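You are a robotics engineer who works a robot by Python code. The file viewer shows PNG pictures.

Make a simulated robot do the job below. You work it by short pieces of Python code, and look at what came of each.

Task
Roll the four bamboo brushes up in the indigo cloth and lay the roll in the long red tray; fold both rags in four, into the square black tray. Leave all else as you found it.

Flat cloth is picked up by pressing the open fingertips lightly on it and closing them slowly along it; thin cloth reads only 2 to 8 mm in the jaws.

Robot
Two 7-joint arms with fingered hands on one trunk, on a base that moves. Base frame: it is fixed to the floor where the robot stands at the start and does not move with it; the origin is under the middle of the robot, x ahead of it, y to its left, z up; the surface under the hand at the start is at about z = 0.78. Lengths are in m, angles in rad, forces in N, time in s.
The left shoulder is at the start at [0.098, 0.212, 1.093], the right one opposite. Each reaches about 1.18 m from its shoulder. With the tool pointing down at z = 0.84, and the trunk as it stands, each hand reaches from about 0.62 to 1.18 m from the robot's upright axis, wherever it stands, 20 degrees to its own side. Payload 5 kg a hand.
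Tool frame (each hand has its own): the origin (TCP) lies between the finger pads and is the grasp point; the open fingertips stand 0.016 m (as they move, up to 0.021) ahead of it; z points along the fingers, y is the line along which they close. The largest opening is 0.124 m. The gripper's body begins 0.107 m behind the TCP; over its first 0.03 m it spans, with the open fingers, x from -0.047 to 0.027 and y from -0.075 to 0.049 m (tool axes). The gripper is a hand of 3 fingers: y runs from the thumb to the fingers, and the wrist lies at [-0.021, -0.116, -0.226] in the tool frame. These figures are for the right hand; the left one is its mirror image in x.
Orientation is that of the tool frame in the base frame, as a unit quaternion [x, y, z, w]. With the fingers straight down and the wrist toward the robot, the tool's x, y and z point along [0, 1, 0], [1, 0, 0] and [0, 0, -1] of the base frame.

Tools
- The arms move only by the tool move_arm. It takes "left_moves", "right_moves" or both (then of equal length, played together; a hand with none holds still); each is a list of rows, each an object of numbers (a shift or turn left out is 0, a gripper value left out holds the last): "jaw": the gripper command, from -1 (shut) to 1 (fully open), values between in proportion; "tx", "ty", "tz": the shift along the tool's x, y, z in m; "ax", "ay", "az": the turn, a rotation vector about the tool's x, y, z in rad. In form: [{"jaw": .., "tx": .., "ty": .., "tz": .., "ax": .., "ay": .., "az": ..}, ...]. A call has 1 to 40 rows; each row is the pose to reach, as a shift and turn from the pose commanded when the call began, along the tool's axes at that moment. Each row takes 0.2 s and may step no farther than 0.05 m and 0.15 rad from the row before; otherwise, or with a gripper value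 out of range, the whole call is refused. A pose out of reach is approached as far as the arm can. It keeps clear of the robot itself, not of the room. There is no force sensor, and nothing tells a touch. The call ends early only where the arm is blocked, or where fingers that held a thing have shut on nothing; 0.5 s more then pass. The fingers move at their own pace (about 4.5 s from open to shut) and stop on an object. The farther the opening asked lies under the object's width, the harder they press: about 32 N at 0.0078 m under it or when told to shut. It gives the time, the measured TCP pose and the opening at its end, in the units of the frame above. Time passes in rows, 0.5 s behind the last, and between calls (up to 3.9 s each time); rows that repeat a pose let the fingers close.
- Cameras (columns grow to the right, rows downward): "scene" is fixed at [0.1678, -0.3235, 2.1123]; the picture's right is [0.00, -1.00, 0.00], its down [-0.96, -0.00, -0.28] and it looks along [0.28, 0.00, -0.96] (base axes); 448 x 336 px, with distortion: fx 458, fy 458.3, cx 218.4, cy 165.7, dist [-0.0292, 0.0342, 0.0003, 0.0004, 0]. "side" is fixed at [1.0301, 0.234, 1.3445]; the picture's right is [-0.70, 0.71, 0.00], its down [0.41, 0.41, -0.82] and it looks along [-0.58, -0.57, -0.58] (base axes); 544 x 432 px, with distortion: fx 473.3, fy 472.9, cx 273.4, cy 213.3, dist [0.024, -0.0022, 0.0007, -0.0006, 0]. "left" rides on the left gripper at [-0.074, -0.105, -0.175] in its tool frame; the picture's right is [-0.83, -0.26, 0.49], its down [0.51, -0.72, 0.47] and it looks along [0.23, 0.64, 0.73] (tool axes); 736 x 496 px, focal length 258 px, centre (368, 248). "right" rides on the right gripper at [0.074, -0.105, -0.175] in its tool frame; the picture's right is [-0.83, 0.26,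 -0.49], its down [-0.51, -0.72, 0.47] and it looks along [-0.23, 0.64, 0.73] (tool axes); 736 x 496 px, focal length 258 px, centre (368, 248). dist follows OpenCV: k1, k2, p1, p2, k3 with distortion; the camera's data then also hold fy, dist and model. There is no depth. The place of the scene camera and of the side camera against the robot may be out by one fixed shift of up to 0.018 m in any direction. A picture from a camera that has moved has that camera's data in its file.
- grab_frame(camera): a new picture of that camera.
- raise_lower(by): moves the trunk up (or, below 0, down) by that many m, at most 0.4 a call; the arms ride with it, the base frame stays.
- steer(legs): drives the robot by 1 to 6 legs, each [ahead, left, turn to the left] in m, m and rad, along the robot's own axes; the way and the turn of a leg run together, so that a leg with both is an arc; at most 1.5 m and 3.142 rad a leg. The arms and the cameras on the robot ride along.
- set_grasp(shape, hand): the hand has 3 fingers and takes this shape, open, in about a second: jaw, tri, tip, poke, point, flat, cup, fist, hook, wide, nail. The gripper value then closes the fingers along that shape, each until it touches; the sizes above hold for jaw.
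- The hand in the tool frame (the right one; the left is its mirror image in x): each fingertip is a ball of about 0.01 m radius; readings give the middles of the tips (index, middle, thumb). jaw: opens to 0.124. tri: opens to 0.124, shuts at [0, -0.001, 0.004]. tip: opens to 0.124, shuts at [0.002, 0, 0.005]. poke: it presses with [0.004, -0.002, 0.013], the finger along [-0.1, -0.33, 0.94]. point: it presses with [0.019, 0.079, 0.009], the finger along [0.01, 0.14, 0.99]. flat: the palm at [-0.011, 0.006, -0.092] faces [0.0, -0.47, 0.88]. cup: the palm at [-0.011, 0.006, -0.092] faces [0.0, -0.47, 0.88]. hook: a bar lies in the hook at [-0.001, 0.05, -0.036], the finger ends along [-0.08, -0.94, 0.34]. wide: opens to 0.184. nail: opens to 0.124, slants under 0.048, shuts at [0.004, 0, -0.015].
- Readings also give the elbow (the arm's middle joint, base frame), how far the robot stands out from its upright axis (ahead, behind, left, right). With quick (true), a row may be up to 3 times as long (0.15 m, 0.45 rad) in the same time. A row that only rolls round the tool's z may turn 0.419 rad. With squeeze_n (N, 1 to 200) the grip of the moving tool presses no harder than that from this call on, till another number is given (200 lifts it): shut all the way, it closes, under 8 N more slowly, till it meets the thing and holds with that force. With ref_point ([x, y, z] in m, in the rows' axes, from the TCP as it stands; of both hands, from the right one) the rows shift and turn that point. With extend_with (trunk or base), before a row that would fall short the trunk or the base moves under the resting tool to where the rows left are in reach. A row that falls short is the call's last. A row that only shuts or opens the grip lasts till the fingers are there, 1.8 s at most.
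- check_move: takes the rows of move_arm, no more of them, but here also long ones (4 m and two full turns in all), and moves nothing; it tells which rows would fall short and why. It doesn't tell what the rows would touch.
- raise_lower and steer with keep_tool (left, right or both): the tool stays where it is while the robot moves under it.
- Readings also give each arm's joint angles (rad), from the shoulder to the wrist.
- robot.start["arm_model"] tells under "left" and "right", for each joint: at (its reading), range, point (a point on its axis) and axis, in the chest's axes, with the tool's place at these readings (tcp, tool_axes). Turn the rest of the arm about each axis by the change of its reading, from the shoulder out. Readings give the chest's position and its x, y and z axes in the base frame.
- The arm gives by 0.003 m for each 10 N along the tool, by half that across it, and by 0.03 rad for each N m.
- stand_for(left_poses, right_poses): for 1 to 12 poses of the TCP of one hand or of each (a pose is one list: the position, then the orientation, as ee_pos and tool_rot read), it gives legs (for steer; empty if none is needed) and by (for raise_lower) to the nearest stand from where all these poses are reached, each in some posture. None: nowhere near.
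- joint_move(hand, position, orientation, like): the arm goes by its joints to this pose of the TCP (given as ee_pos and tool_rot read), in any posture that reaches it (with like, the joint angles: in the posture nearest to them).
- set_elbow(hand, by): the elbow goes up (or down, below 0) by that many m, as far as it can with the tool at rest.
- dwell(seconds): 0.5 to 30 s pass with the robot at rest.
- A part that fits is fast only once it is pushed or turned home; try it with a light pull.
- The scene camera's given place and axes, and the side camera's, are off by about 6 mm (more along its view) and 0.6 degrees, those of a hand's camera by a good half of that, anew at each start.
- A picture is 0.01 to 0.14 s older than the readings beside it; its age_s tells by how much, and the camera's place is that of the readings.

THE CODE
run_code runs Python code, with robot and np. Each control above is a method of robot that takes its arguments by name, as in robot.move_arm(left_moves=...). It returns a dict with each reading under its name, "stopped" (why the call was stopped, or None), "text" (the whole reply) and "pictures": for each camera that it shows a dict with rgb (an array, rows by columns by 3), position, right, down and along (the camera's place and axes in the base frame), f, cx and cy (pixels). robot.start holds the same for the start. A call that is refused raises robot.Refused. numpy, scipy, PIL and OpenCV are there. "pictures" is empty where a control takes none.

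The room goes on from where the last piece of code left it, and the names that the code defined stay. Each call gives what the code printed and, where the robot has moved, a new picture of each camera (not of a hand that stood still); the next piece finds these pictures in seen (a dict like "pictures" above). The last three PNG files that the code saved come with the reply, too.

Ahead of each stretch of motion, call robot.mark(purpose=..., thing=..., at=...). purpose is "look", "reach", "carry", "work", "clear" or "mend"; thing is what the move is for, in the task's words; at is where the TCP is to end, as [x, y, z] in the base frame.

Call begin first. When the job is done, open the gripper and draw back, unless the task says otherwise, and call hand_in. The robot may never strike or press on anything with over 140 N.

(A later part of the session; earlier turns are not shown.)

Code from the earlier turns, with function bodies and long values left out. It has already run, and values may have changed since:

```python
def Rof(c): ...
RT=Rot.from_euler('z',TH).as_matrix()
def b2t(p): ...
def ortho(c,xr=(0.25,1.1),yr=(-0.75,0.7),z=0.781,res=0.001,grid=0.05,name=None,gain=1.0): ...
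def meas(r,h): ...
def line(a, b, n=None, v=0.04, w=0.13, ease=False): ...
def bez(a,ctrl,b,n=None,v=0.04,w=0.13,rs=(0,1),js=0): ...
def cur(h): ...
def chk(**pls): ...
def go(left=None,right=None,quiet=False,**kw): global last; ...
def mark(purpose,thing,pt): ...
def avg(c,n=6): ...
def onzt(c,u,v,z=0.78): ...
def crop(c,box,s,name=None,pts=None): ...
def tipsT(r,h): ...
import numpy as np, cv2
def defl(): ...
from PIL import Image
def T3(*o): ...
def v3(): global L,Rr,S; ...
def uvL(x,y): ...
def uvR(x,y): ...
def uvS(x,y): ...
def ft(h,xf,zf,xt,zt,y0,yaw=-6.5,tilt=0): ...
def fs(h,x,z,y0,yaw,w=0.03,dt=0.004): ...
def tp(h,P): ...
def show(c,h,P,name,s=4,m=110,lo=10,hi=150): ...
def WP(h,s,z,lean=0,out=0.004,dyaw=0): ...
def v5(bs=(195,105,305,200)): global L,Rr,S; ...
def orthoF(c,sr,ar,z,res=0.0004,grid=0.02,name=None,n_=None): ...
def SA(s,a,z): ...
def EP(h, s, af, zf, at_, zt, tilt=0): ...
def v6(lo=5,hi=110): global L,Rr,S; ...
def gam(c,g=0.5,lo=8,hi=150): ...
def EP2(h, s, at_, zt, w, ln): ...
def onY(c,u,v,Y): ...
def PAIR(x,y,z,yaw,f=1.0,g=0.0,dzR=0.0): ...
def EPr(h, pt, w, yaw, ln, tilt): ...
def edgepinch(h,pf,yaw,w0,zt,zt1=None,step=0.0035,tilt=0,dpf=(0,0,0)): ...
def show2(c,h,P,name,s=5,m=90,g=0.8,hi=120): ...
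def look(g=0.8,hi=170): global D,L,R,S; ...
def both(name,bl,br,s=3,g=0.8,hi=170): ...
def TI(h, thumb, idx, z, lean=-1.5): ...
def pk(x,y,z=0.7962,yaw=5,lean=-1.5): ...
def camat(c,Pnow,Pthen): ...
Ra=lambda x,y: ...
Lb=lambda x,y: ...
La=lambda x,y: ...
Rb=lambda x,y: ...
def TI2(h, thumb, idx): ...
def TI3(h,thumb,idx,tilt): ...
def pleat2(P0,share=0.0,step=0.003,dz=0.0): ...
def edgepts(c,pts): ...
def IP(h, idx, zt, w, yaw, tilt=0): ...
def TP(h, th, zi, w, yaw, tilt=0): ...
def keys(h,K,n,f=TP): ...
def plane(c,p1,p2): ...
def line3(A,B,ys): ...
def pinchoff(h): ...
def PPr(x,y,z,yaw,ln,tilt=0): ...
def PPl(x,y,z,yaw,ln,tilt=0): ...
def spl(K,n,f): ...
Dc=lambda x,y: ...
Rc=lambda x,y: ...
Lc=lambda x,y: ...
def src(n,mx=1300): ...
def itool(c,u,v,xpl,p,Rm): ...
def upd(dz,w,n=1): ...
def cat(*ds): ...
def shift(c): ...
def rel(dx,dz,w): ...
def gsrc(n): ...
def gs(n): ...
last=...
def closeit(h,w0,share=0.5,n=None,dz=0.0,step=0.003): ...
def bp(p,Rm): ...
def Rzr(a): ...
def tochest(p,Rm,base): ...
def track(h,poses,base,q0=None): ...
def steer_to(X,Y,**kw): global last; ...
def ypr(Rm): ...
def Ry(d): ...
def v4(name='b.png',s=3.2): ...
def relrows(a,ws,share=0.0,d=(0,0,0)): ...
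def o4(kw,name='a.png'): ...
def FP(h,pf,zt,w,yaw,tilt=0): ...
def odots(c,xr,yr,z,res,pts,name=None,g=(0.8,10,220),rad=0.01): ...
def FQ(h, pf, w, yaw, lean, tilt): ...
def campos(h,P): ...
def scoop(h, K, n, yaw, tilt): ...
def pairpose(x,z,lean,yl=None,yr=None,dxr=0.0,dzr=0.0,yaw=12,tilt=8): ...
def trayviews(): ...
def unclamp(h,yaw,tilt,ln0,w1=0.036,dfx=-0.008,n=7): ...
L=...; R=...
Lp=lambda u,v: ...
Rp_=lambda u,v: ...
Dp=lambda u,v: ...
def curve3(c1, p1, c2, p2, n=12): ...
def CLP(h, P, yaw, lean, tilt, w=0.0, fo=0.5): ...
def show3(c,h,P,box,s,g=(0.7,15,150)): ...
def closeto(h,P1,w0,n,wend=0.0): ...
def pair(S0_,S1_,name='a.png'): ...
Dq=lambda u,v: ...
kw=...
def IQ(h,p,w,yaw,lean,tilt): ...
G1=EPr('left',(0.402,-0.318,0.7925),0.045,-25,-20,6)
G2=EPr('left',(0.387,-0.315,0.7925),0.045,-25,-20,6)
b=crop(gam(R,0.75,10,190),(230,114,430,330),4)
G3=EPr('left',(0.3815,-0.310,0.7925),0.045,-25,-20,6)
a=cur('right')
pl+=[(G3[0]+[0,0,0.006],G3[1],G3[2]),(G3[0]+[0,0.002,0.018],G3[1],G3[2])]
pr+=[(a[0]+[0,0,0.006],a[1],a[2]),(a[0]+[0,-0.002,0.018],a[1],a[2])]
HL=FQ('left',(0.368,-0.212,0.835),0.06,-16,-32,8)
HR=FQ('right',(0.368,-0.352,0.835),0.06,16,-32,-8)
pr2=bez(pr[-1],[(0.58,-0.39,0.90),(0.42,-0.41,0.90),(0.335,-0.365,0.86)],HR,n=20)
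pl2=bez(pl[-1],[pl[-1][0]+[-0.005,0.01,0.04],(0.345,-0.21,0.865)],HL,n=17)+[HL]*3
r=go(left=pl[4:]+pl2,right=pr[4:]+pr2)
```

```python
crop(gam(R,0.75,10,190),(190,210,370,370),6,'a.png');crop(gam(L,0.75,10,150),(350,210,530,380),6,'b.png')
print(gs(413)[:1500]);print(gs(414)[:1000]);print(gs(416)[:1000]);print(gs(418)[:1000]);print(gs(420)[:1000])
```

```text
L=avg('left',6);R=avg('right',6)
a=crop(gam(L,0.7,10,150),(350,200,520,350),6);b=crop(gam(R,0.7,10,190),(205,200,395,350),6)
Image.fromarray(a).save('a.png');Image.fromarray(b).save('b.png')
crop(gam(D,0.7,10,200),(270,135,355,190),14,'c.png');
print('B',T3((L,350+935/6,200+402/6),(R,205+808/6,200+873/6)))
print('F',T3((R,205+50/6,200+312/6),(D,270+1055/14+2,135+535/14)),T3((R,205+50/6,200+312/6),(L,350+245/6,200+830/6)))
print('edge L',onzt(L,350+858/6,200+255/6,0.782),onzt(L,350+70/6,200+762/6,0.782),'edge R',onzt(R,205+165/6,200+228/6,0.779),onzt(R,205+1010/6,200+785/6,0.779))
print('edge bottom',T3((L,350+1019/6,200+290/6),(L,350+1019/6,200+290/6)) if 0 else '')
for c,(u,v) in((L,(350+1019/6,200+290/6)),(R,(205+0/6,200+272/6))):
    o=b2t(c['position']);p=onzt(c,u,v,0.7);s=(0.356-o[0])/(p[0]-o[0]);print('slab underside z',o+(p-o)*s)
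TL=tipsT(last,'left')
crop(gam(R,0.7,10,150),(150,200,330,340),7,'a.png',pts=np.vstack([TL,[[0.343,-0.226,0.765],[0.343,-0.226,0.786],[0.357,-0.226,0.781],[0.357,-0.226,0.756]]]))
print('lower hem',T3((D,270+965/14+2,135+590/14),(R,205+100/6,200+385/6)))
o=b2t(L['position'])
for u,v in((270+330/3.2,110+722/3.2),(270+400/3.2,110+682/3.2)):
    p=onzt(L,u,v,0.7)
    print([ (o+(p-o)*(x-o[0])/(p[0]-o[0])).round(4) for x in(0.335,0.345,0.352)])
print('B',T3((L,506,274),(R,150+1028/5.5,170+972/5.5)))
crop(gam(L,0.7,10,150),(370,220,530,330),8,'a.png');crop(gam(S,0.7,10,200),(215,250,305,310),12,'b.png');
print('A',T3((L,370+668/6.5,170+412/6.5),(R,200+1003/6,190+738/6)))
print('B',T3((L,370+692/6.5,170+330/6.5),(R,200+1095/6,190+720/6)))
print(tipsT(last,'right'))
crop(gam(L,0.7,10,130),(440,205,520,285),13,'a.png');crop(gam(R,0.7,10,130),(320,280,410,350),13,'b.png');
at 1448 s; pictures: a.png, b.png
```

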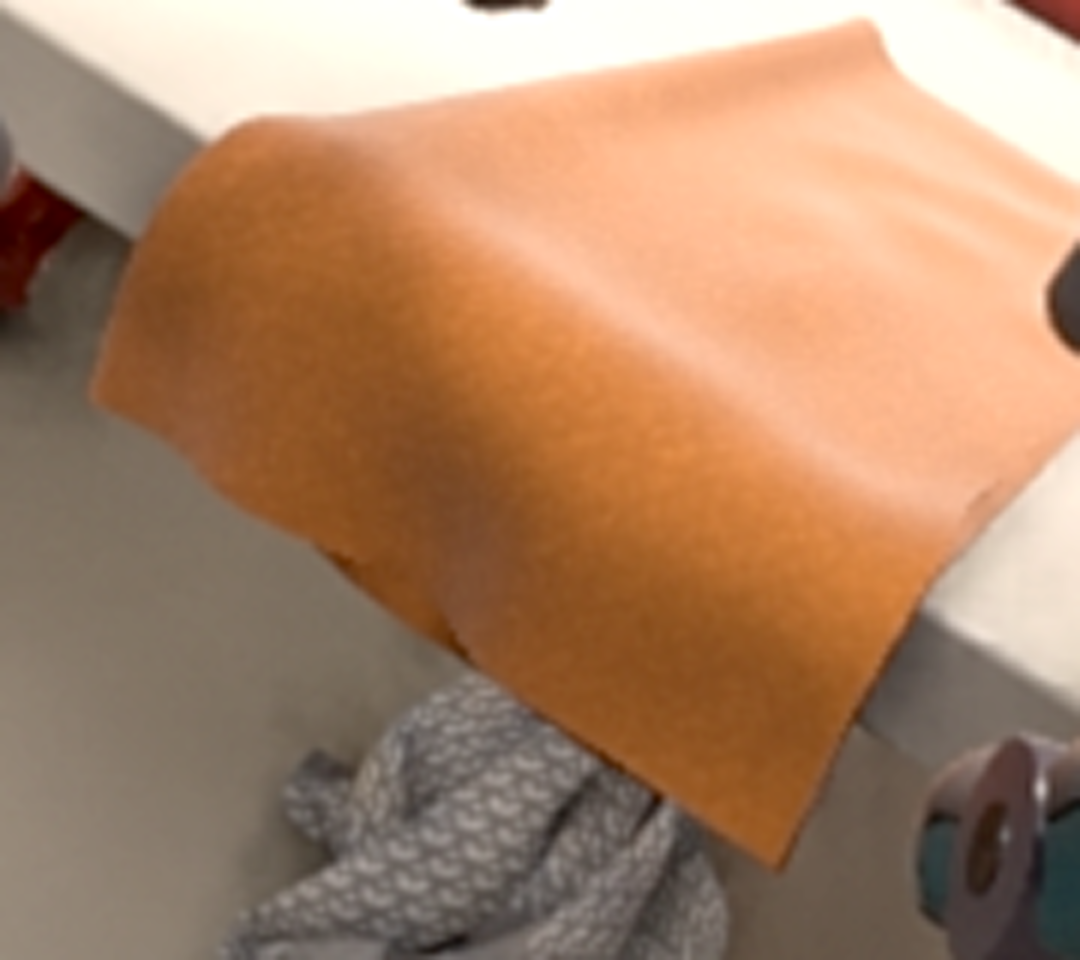

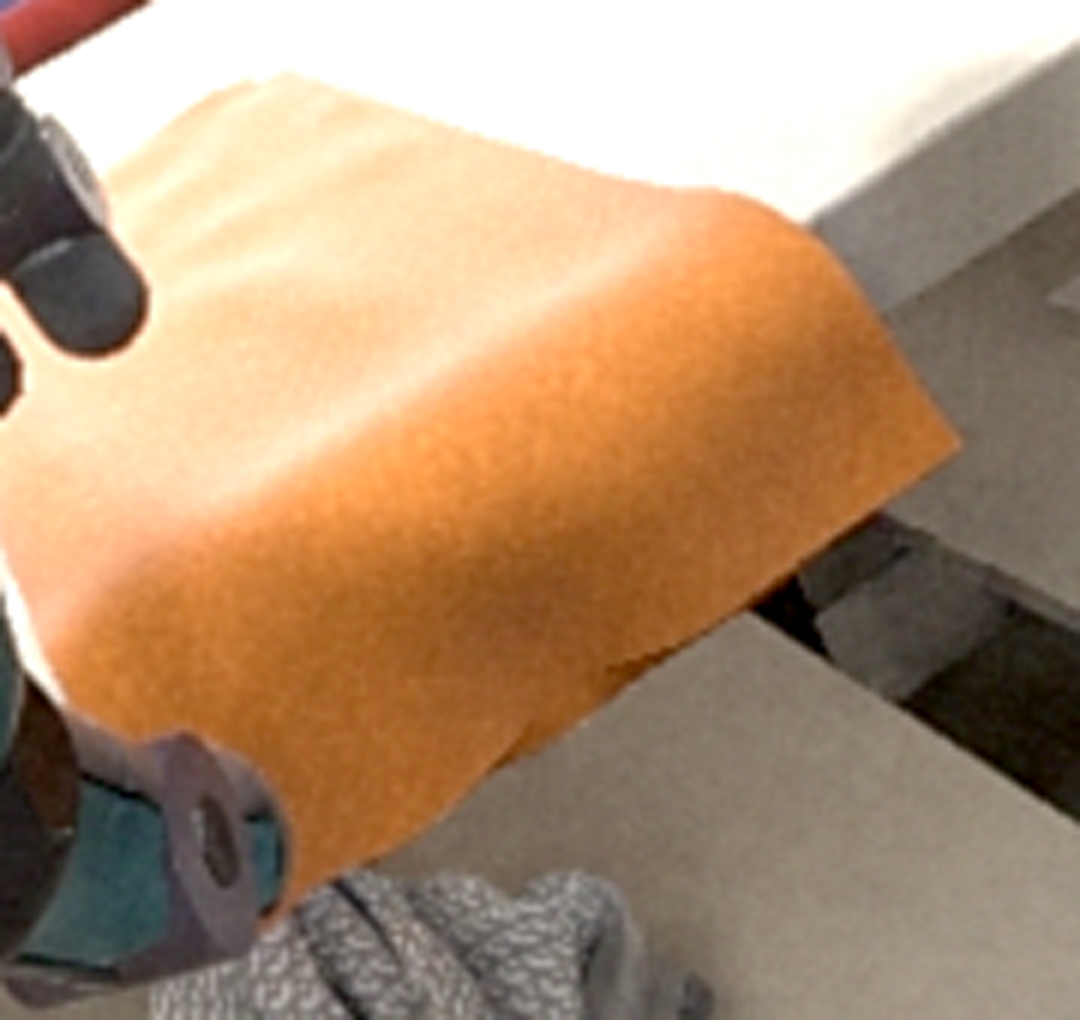

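```python
print('B',T3((L,350+960/6,210+442/6),(R,190+780/6,210+870/6)))
print('mid1',T3((L,350+530/6,210+715/6),(R,190+320/6,210+545/6)))
print('mid2',T3((L,350+610/6,210+668/6),(R,190+440/6,210+612/6)))
o=b2t(R['position'])
for u,v in((190+90/6,210+398/6),(190+215/6,210+490/6)):
    p=onzt(R,u,v,0.7)
    print([ (o+(p-o)*(x-o[0])/(p[0]-o[0])).round(4) for x in(0.33,0.338,0.345,0.352)])
print('edge L',onzt(L,350+800/6,210+222/6,0.782),'edge R',onzt(R,190+210/6,210+142/6,0.779),onzt(R,190+920/6,210+605/6,0.779))
S=avg('scene',8);ortho(gam(S,0.7,10,200),xr=(0.30,0.42),yr=(-0.38,-0.16),z=0.75,res=0.0002,grid=0.02,name='a.png');
```

```text
B (array([ 0.3431, -0.3443,  0.7367]), [0.0016, 0.0016])
mid1 (array([ 0.3377, -0.2528,  0.7445]), [0.0026, 0.0026])
mid2 (array([ 0.3482, -0.2714,  0.7359]), [0.0012, 0.0012])
[array([ 0.33  , -0.2092,  0.7463]), array([ 0.338 , -0.2027,  0.739 ]), array([ 0.345 , -0.1969,  0.7327]), array([ 0.352 , -0.1912,  0.7264])]
[array([ 0.33  , -0.2359,  0.7452]), array([ 0.338 , -0.2304,  0.7379]), array([ 0.345 , -0.2257,  0.7316]), array([ 0.352 , -0.2209,  0.7252])]
edge L [ 0.3597 -0.341   0.782 ] edge R [ 0.3611 -0.1906  0.779 ] [ 0.36   -0.3414  0.779 ]
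at 1448 s; pictures: a.png
```

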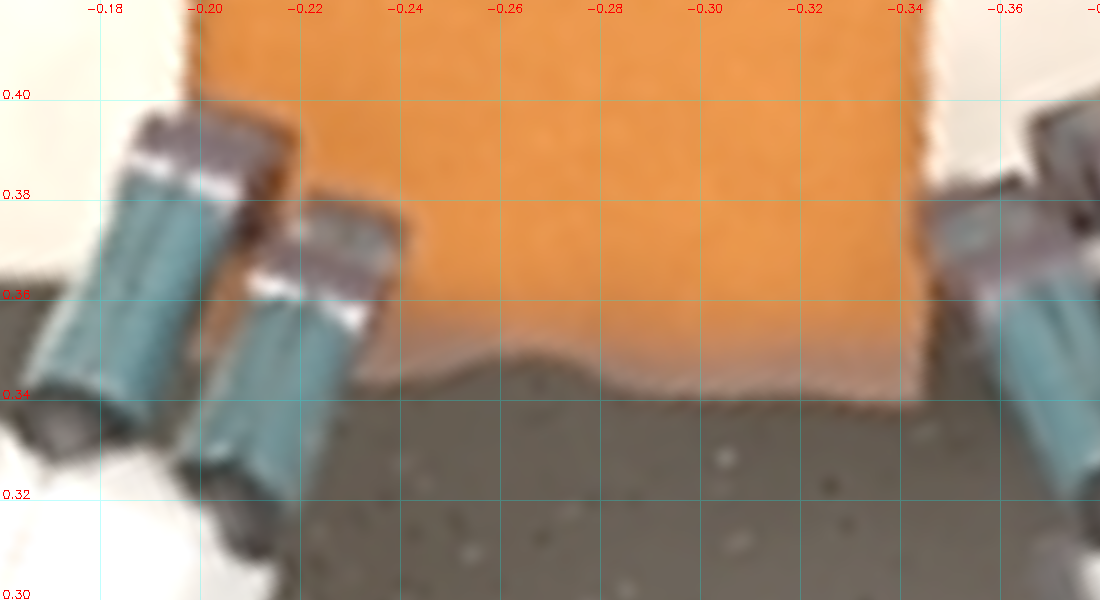

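```python
im=crop(gam(R,0.6,10,150),(70,130,230,290),6,'a.png',pts=tipsT(last,'left')[2:3])
p,Rm=meas(last,'left')
def onplane(c,u,v,p,Rm,x0=0.0):
    o=b2t(c['position']);d=onzt(c,u,v,0.5)-o;s=(x0-(o-p)@Rm[:,0])/(d@Rm[:,0]);return (o+s*d-p)@Rm
print('joint',onplane(R,148,220,p,Rm,-0.011),'knuckle',onplane(R,103,165,p,Rm,-0.011))
for ln,w in((-50,0.09),(-55,0.09),(-60,0.085)):
    a=EPr('left',(0.36,-0.21,0.72),w,-16,ln,8);b=EPr('right',(0.36,-0.33,0.72),w,16,ln,-8)
    print(ln,tp('left',a)[:2].round(3).tolist(),campos('left',a),campos('right',b))
    chk(left=line(cur('left'),a),right=line(cur('right'),b))
```

```text
joint [-0.011  -0.0541 -0.0198] knuckle [-0.011  -0.0579 -0.0613]
-50 [[0.426, -0.239, 0.804], [0.436, -0.215, 0.802]] [ 0.179  -0.2086  0.8024] [ 0.179  -0.3314  0.8024]
CHECK every row is in reach
left fingertips at the last pose, as now bent (base frame): [[0.287, -0.385, 0.794], [0.305, -0.367, 0.791], [0.253, -0.345, 0.731]]
right fingertips at the last pose, as now bent (base frame): [[0.26, -0.448, 0.793], [0.259, -0.472, 0.791], [0.207, -0.449, 0.731]]
-55 [[0.419, -0.236, 0.81], [0.429, -0.213, 0.808]] [ 0.1727 -0.2068  0.7868] [ 0.1727 -0.3332  0.7868]
CHECK every row is in reach
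left fingertips at the last pose, as now bent (base frame): [[0.282, -0.381, 0.799], [0.3, -0.363, 0.797], [0.252, -0.344, 0.732]]
right fingertips at the last pose, as now bent (base frame): [[0.253, -0.447, 0.798], [0.253, -0.471, 0.796], [0.206, -0.449, 0.732]]
-60 [[0.409, -0.234, 0.811], [0.419, -0.21, 0.81]] [ 0.1665 -0.205   0.7687] [ 0.1665 -0.335   0.7687]
CHECK every row is in reach
left fingertips at the last pose, as now bent (base frame): [[0.275, -0.375, 0.801], [0.293, -0.358, 0.799], [0.25, -0.342, 0.731]]
right fingertips at the last pose, as now bent (base frame): [[0.245, -0.446, 0.801], [0.245, -0.47, 0.799], [0.204, -0.448, 0.73]]
at 1448 s; pictures: scene, side, a.png
```

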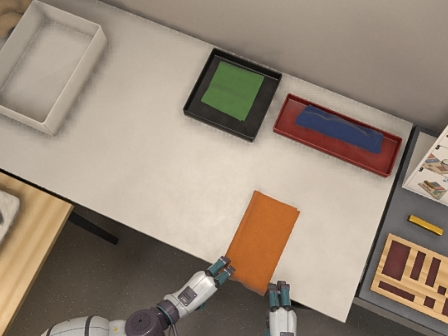

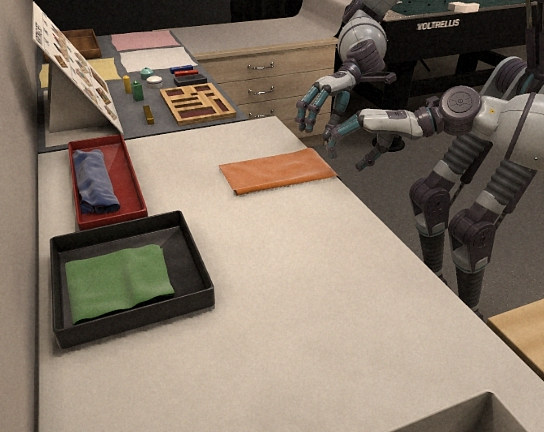

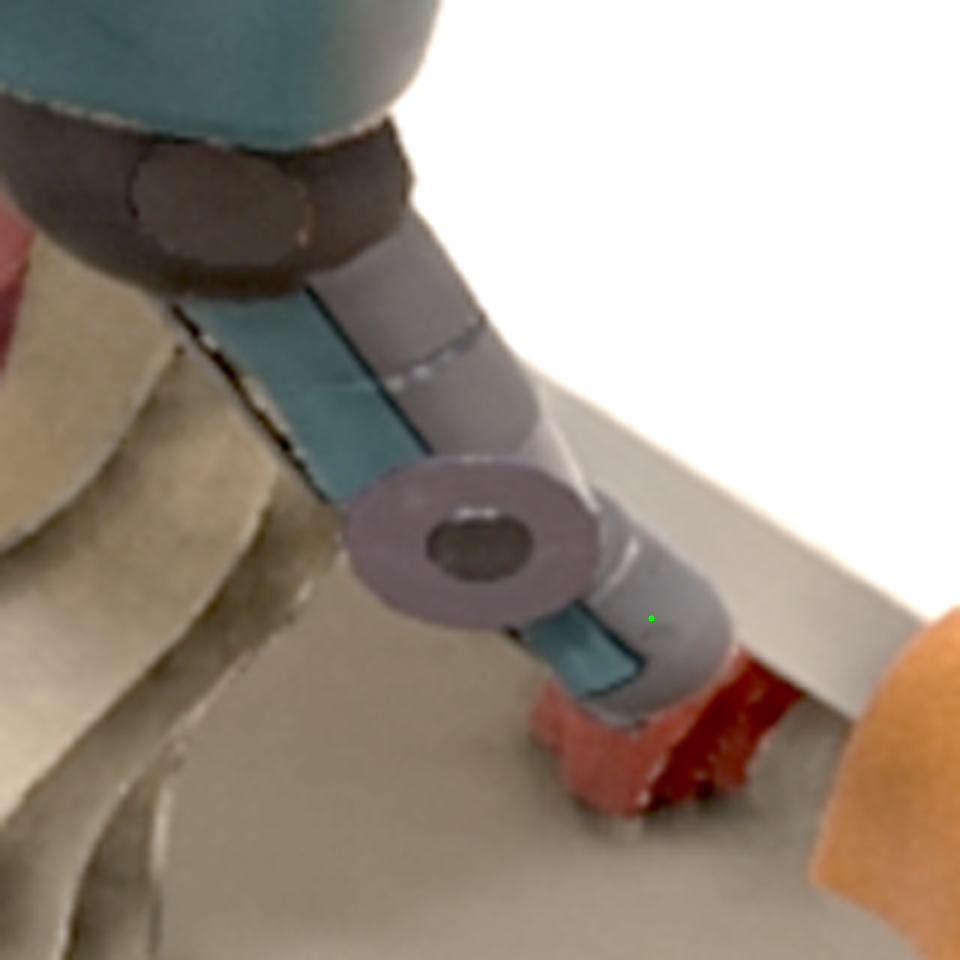

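```python
tl=tp('left',cur('left'))[2];tr=tp('right',cur('right'))[2]
KL=[(0,*tl,0.06,-32),(3,0.305,-0.203,0.753,0.08,-45),(5.5,0.322,-0.211,0.722,0.095,-54),(9,0.360,-0.218,0.719,0.096,-55)]
KR=[(0,*tr,0.06,-32),(3,0.305,-0.350,0.751,0.078,-45),(5.5,0.322,-0.335,0.720,0.09,-54),(9,0.361,-0.323,0.717,0.092,-55)]
pl=scoop('left',KL,9,-16,8);pr=scoop('right',KR,9,16,-8)
print([round(tp('left',a)[1][2],3) for a in pl],[round(tp('right',a)[0][2],3) for a in pr])
print([round(np.linalg.norm(campos('left',a)-campos('right',b)),3) for a,b in zip(pl,pr)])
c=chk(left=pl,right=pr)
if 'every row' in c['text']:
    mark('reach','orange rag, overhanging end',pr[-1][0])
    r=go(left=pl,right=pr);print(tipsT(r,'left'),tipsT(r,'right'));look()
    crop(gam(L,0.7,10,150),(320,180,560,420),4.5,'a.png');crop(gam(R,0.7,10,170),(176,180,416,420),4.5,'b.png')
```

```text
[np.float64(0.829), np.float64(0.825), np.float64(0.822), np.float64(0.817), np.float64(0.814), np.float64(0.813), np.float64(0.813), np.float64(0.812), np.float64(0.812)] [np.float64(0.83), np.float64(0.825), np.float64(0.82), np.float64(0.815), np.float64(0.81), np.float64(0.809), np.float64(0.809), np.float64(0.809), np.float64(0.809)]
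[np.float64(0.159), np.float64(0.154), np.float64(0.148), np.float64(0.141), np.float64(0.133), np.float64(0.126), np.float64(0.12), np.float64(0.115), np.float64(0.111)]
CHECK every row is in reach
left fingertips at the last pose, as now bent (base frame): [[0.28, -0.389, 0.8], [0.298, -0.372, 0.798], [0.25, -0.353, 0.734]]
right fingertips at the last pose, as now bent (base frame): [[0.258, -0.441, 0.796], [0.257, -0.465, 0.794], [0.211, -0.443, 0.729]]
t 1449.9 left at [ 0.3903 -0.2272  0.7697] err mm [-0.1 -0.9  0.8] rot [0.005 0.002 0.   ] w 0.0972 tips [[-0.0086, 0.0576, 0.005], [0.0159, 0.0582, 0.0044], [-0.0002, -0.0586, 0.0039]]
t 1449.9 right at [ 0.3902 -0.3159  0.7659] err mm [-0.1 -0.9  0.6] rot [ 0.002  0.001 -0.005] w 0.0936 tips [[0.0086, 0.0555, 0.0051], [-0.0159, 0.055, 0.0053], [-0.0004, -0.0571, 0.0035]]
[[ 0.4226 -0.2463  0.8146]
 [ 0.4319 -0.2236  0.8135]
 [ 0.3607 -0.2193  0.7196]] [[ 0.4214 -0.2977  0.8092]
 [ 0.4306 -0.3203  0.8066]
 [ 0.3614 -0.3238  0.7171]]
at 1450 s; pictures: scene, right, left, side, a.png, b.png
```

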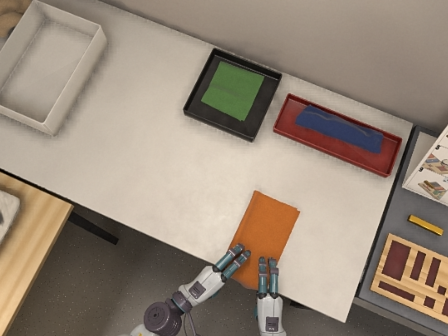

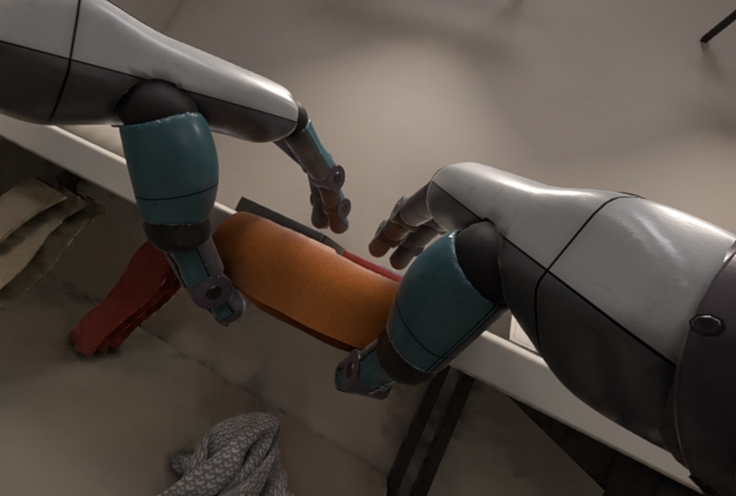

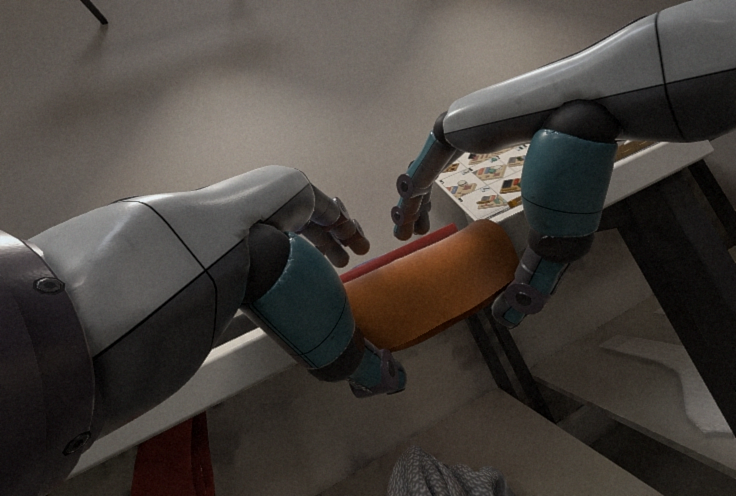

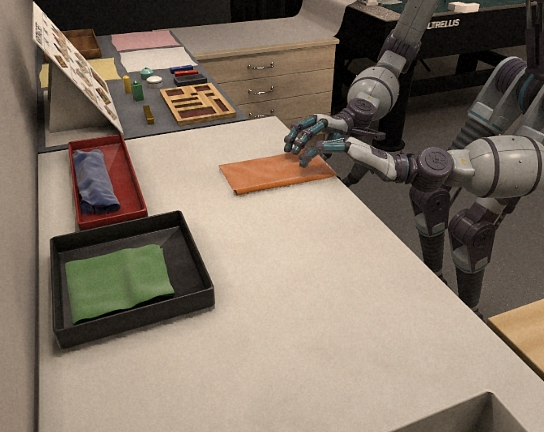

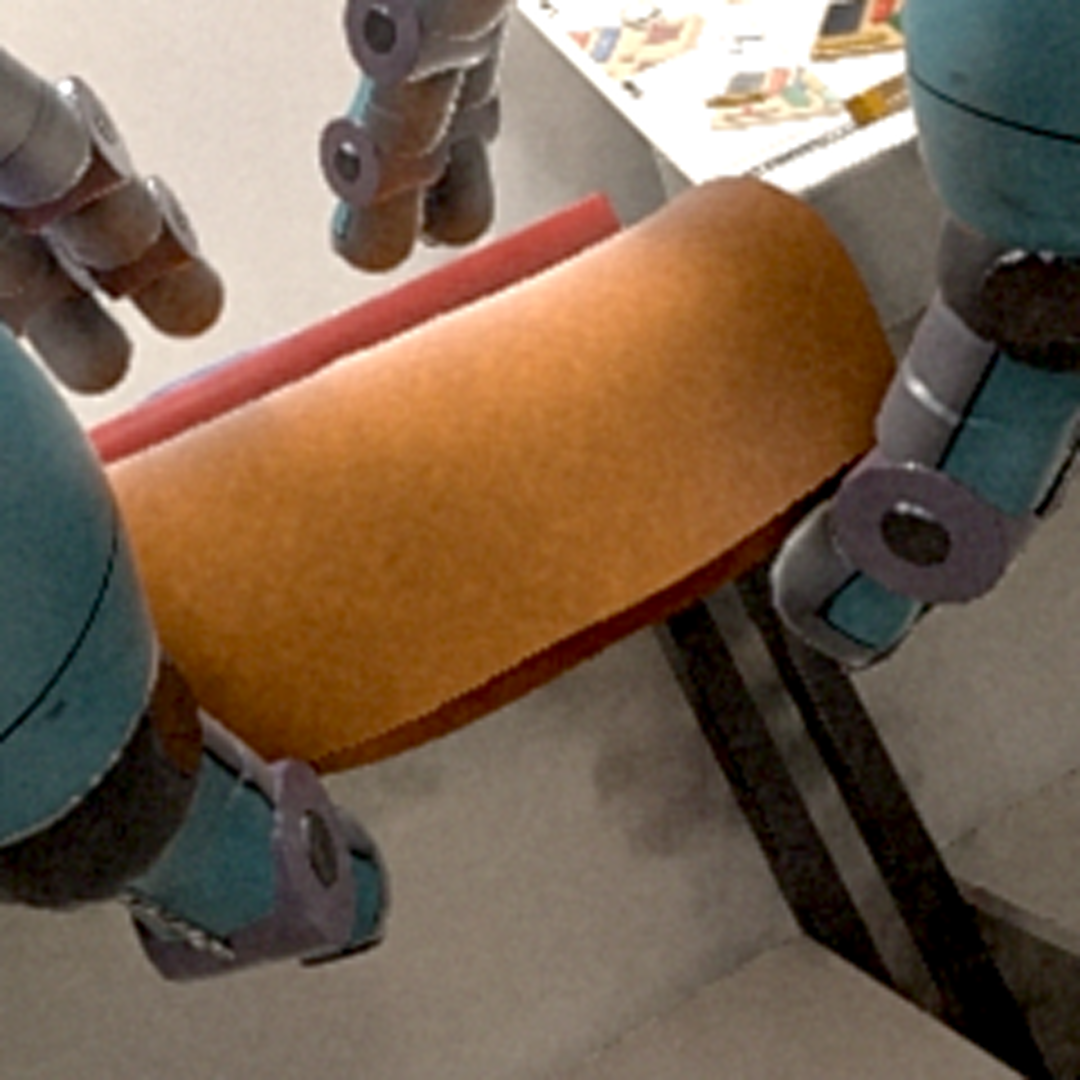

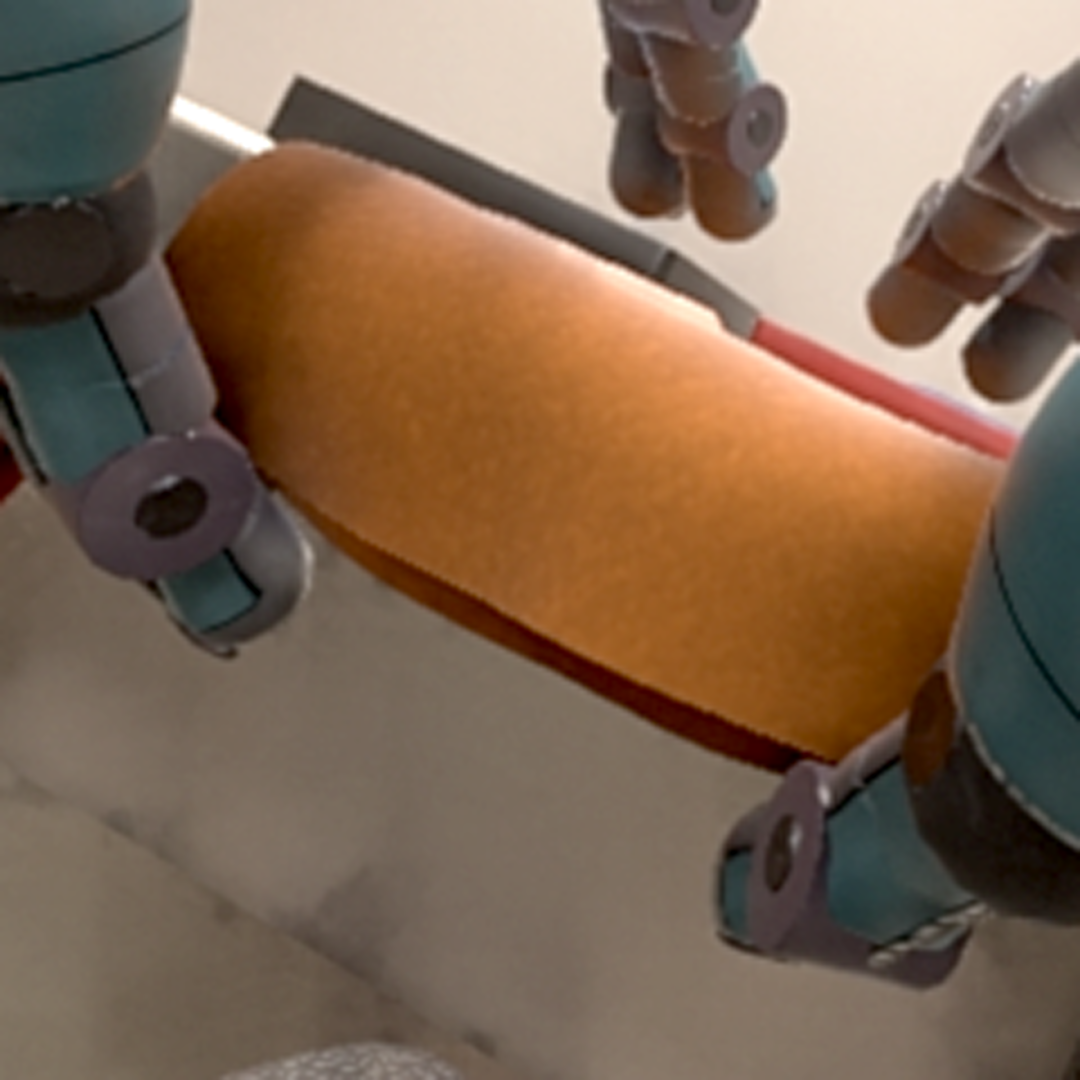

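```python
def onY(c,u,v,Y):
    o=b2t(c['position']);d=onzt(c,u,v,0.5)-o if onzt(c,u,v,0.5) is not None else None
    Rc=Rof(c);d=RT.T@(Rc.T@np.array([(u-c['cx'])/c['f'],(v-c['cy'])/c['f'],1.0]));return o+d*(Y-o[1])/d[1]
for u,v in((750,178),(800,200),(835,240),(870,305),(895,365)): print(onY(L,320+u/4.5,180+v/4.5,-0.344))
print()
for u,v in((290,143),(240,165),(200,205),(168,255)): print(onY(R,176+u/4.5,180+v/4.5,-0.196))
L=avg('left',8);R=avg('right',8);S=avg('scene',8)
crop(gam(L,0.6,8,110),(460,220,560,335),9,'a.png');crop(gam(R,0.6,8,120),(180,210,280,330),9,'b.png')
ortho(gam(S,0.7,10,200),xr=(0.30,0.42),yr=(-0.38,-0.16),z=0.75,res=0.0002,grid=0.02,name='c.png');
```

```text
[ 0.3668 -0.344   0.7857]
[ 0.3572 -0.344   0.7787]
[ 0.3541 -0.344   0.7703]
[ 0.3541 -0.344   0.7581]
[ 0.3558 -0.344   0.7471]

[ 0.36   -0.196   0.7862]
[ 0.3512 -0.196   0.7793]
[ 0.3472 -0.196   0.7709]
[ 0.3461 -0.196   0.7616]
at 1450 s; pictures: a.png, b.png, c.png
```

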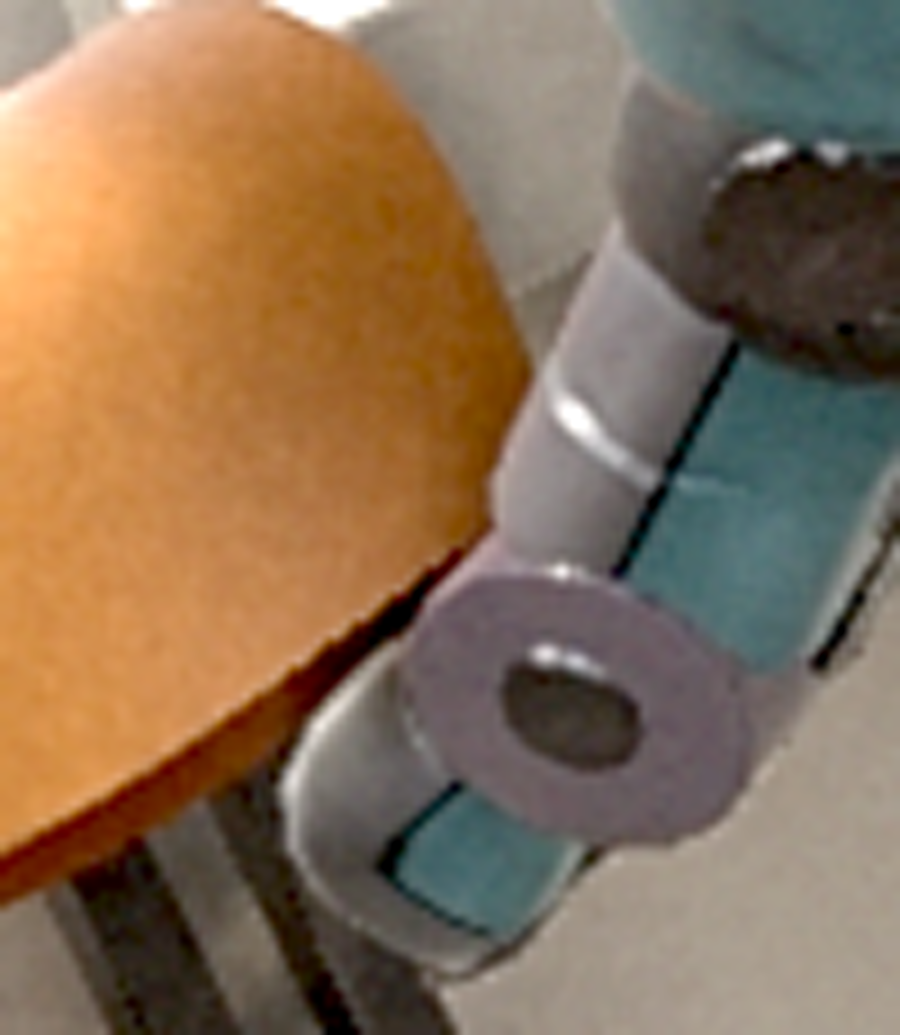

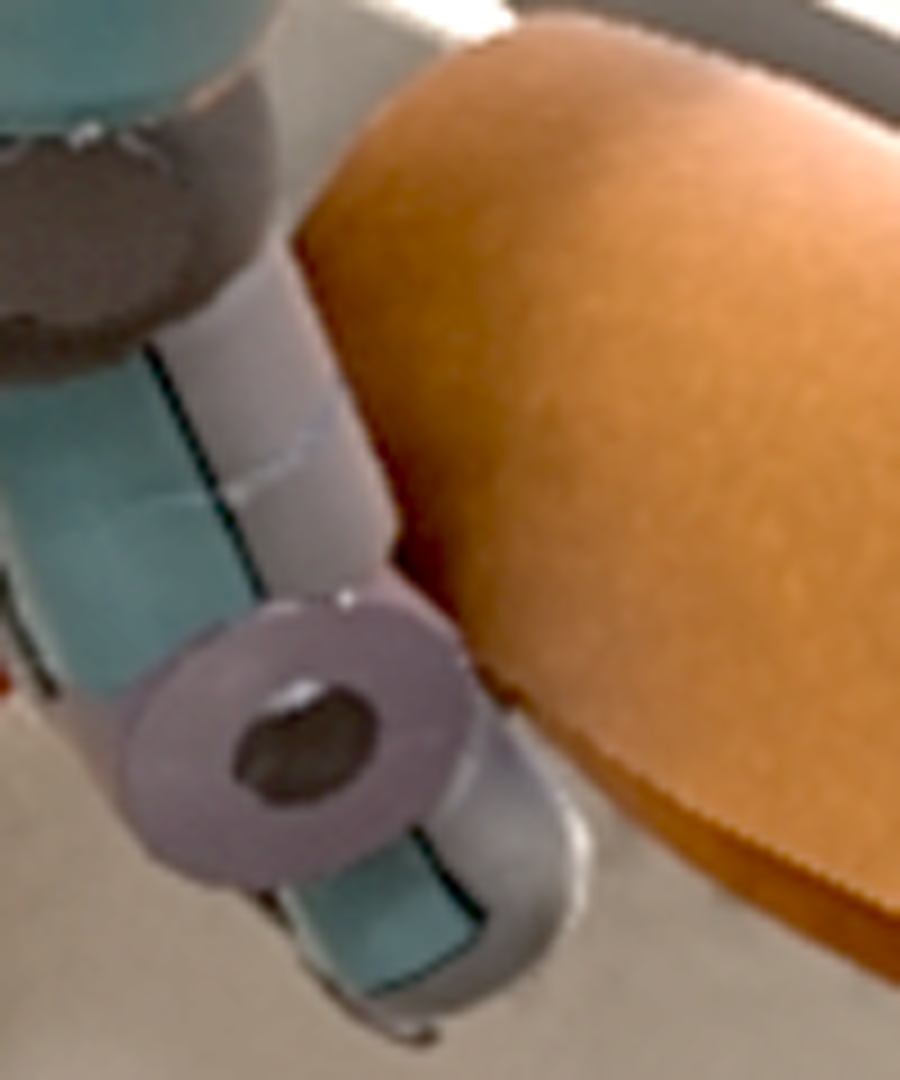

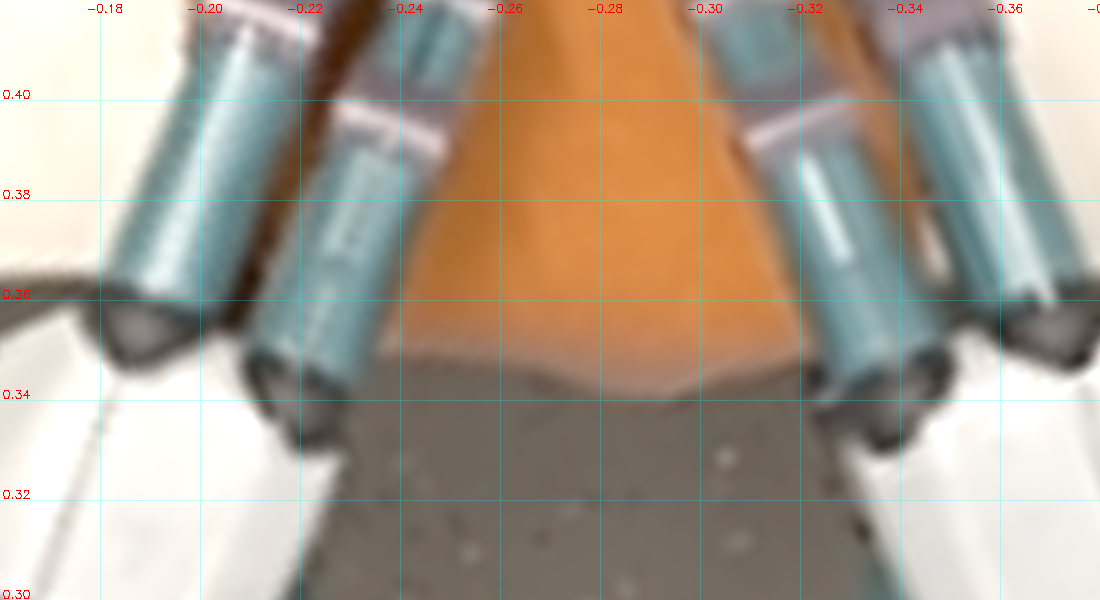

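```python
KL=[(0,0.360,-0.218,0.719,0.096,-55),(2,0.357,-0.218,0.730,0.086,-55),(4,0.348,-0.218,0.737,0.079,-55),(7,0.335,-0.218,0.748,0.067,-55)]
KR=[(0,0.361,-0.323,0.717,0.092,-55),(2,0.359,-0.323,0.727,0.083,-55),(4,0.350,-0.323,0.734,0.076,-55),(7,0.337,-0.323,0.745,0.065,-55)]
pl=scoop('left',KL,7,-16,8);pr=scoop('right',KR,7,16,-8)
print([round(tp('left',a)[1][2],3) for a in pl],[round(tp('right',a)[0][2],3) for a in pr])
mark('work','orange rag, grip the end',pr[-1][0])
r=go(left=pl,right=pr,squeeze_n=20);print(tipsT(r,'left'),tipsT(r,'right'));look()
def two():
    crop(gam(L,0.7,10,130),(320,180,560,420),4.5,'a.png');crop(gam(R,0.7,10,150),(176,180,416,420),4.5,'b.png')
two()
```

```text
[np.float64(0.814), np.float64(0.815), np.float64(0.816), np.float64(0.817), np.float64(0.817), np.float64(0.818), np.float64(0.818)] [np.float64(0.81), np.float64(0.811), np.float64(0.812), np.float64(0.813), np.float64(0.813), np.float64(0.814), np.float64(0.815)]
t 1451.9 left at [ 0.3567 -0.2247  0.7872] err mm [-0.3 -0.9  0.8] rot [ 0.005  0.003 -0.002] w 0.0662 tips [[-0.0077, 0.0435, 0.0046], [0.0153, 0.0427, 0.0064], [0.0001, -0.0438, 0.0033]]
t 1451.9 right at [ 0.3583 -0.3185  0.7829] err mm [-0.1 -1.1  0.3] rot [ 0.002  0.004 -0.005] w 0.0634 tips [[0.0076, 0.0408, 0.0048], [-0.0162, 0.0407, 0.004], [0.0004, -0.0431, 0.0035]]
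[[ 0.3812 -0.2406  0.8207]
 [ 0.3909 -0.2199  0.8172]
 [ 0.3349 -0.2187  0.7495]] [[ 0.3817 -0.3034  0.8141]
 [ 0.39   -0.3257  0.8125]
 [ 0.3369 -0.3235  0.7457]]
at 1452 s; pictures: scene, right, left, side, a.png, b.png
```

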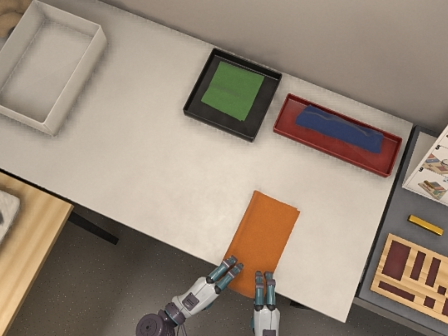

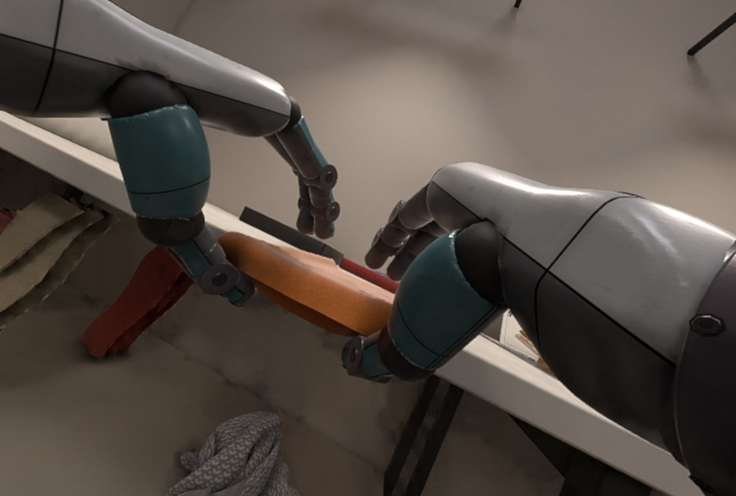

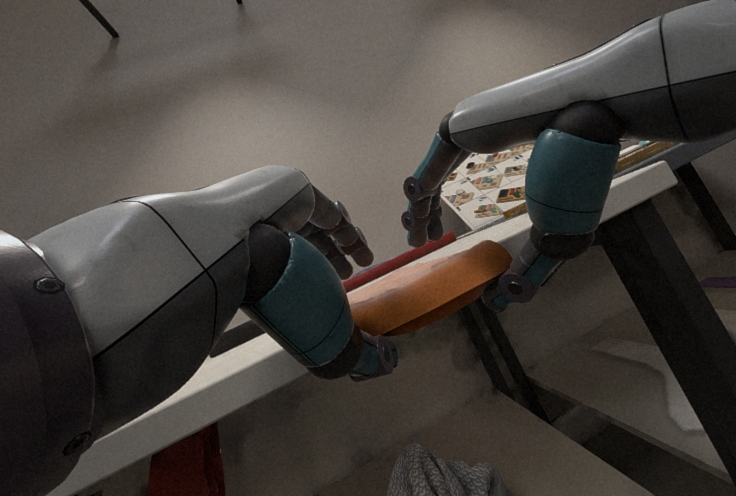

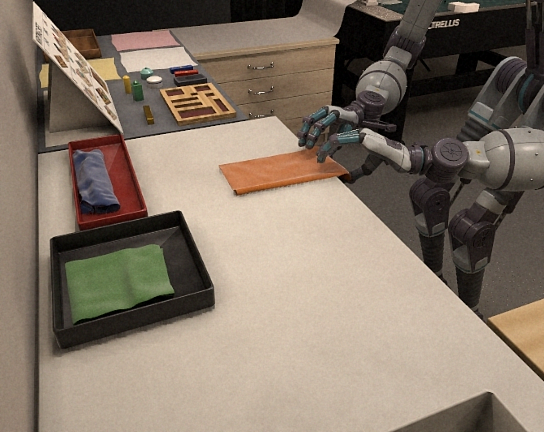

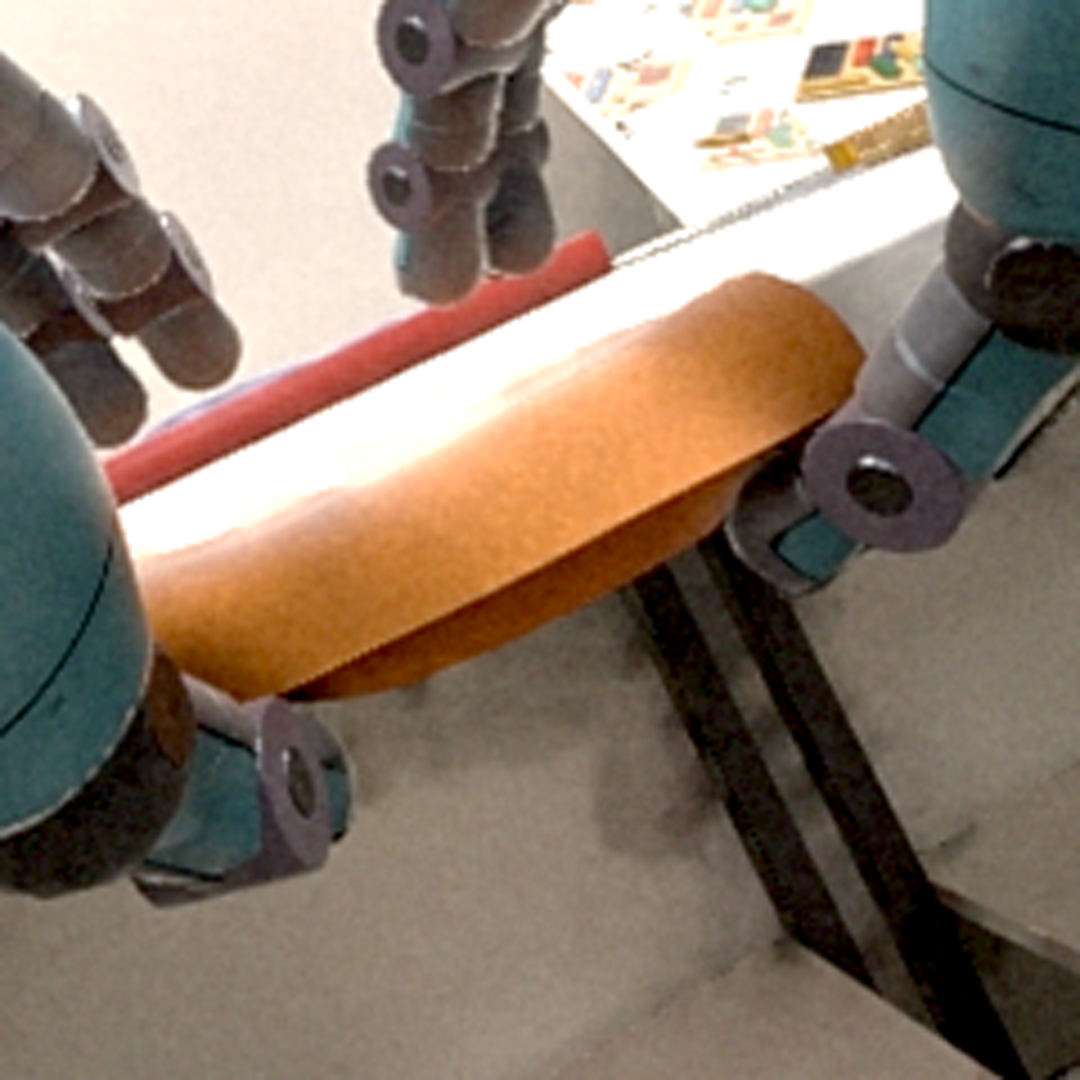

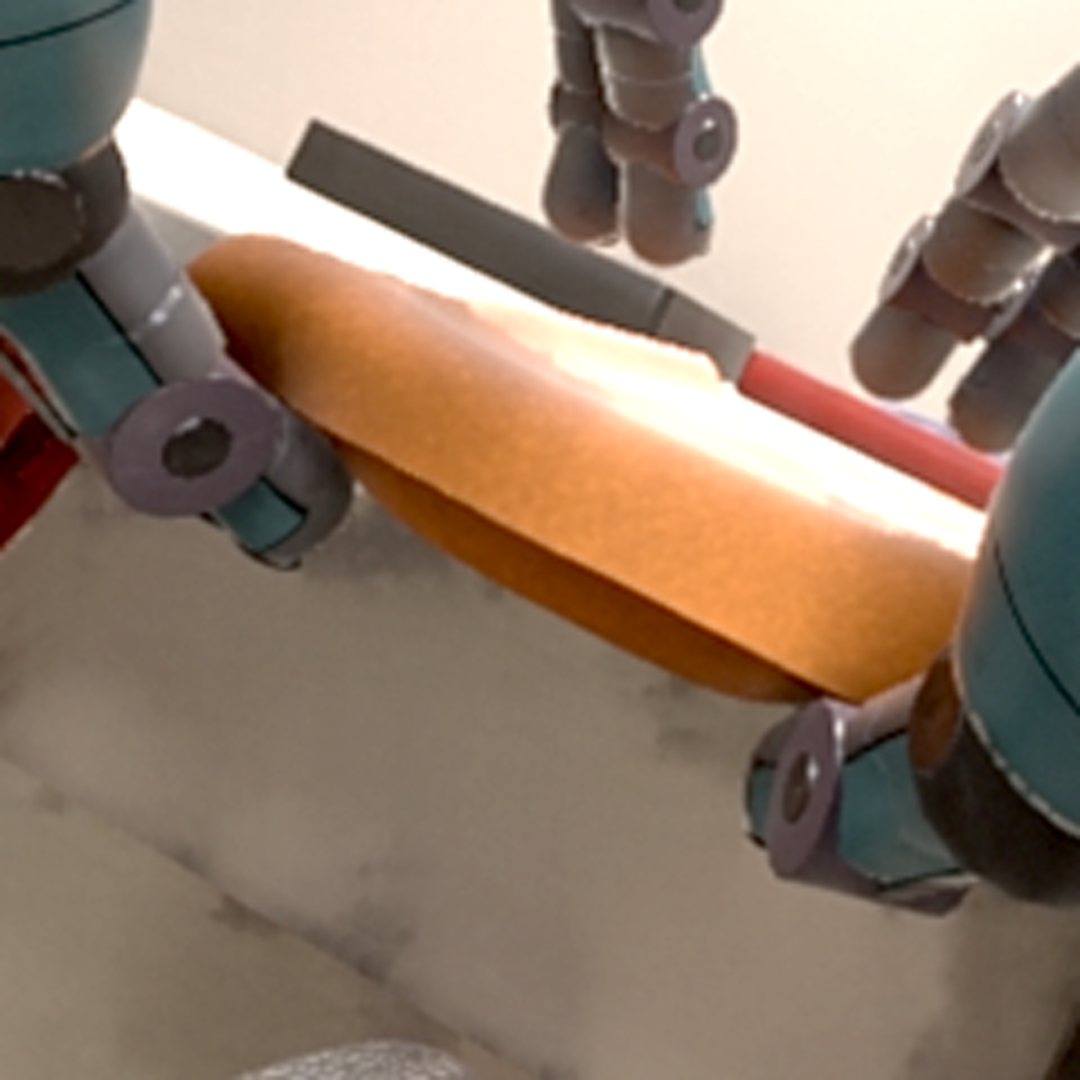

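```python
KL=[(0,0.335,-0.218,0.748,0.067,-55),(3,0.331,-0.218,0.764,0.051,-52),(6,0.331,-0.218,0.779,0.034,-46),(9,0.333,-0.218,0.788,0.018,-40)]
KR=[(0,0.337,-0.323,0.745,0.065,-55),(3,0.334,-0.323,0.761,0.050,-52),(6,0.334,-0.323,0.776,0.034,-46),(9,0.336,-0.323,0.786,0.018,-40)]
pl=scoop('left',KL,9,-16,8);pr=scoop('right',KR,9,16,-8)
print([round(tp('left',a)[1][2],3) for a in pl],[round(tp('right',a)[0][2],3) for a in pr])
r=go(left=pl,right=pr,squeeze_n=20);print(tipsT(r,'left'),tipsT(r,'right'));look();two()
```

```text
[np.float64(0.818), np.float64(0.819), np.float64(0.819), np.float64(0.818), np.float64(0.817), np.float64(0.816), np.float64(0.815), np.float64(0.813), np.float64(0.811)] [np.float64(0.816), np.float64(0.816), np.float64(0.817), np.float64(0.816), np.float64(0.816), np.float64(0.815), np.float64(0.814), np.float64(0.813), np.float64(0.811)]
t 1454.4 left at [ 0.3445 -0.2223  0.8039] err mm [-1.  -1.3  0. ] rot [-0.001  0.     0.004] w 0.0177 tips [[-0.0076, 0.0162, 0.0052], [0.0147, 0.0169, 0.0041], [0.0003, -0.0193, 0.0034]]
t 1454.4 right at [ 0.3483 -0.3204  0.8019] err mm [-0.2 -0.4  0. ] rot [-0.001 -0.001 -0.005] w 0.0198 tips [[0.0081, 0.0162, 0.0048], [-0.0148, 0.0171, 0.0047], [-0.0002, -0.0197, 0.0035]]
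[[ 0.3567 -0.2343  0.8112]
 [ 0.3645 -0.2134  0.8101]
 [ 0.3323 -0.2191  0.7889]] [[ 0.3601 -0.3081  0.8095]
 [ 0.3688 -0.3292  0.8078]
 [ 0.3359 -0.3237  0.7865]]
at 1455 s; pictures: scene, right, left, side, a.png, b.png
```

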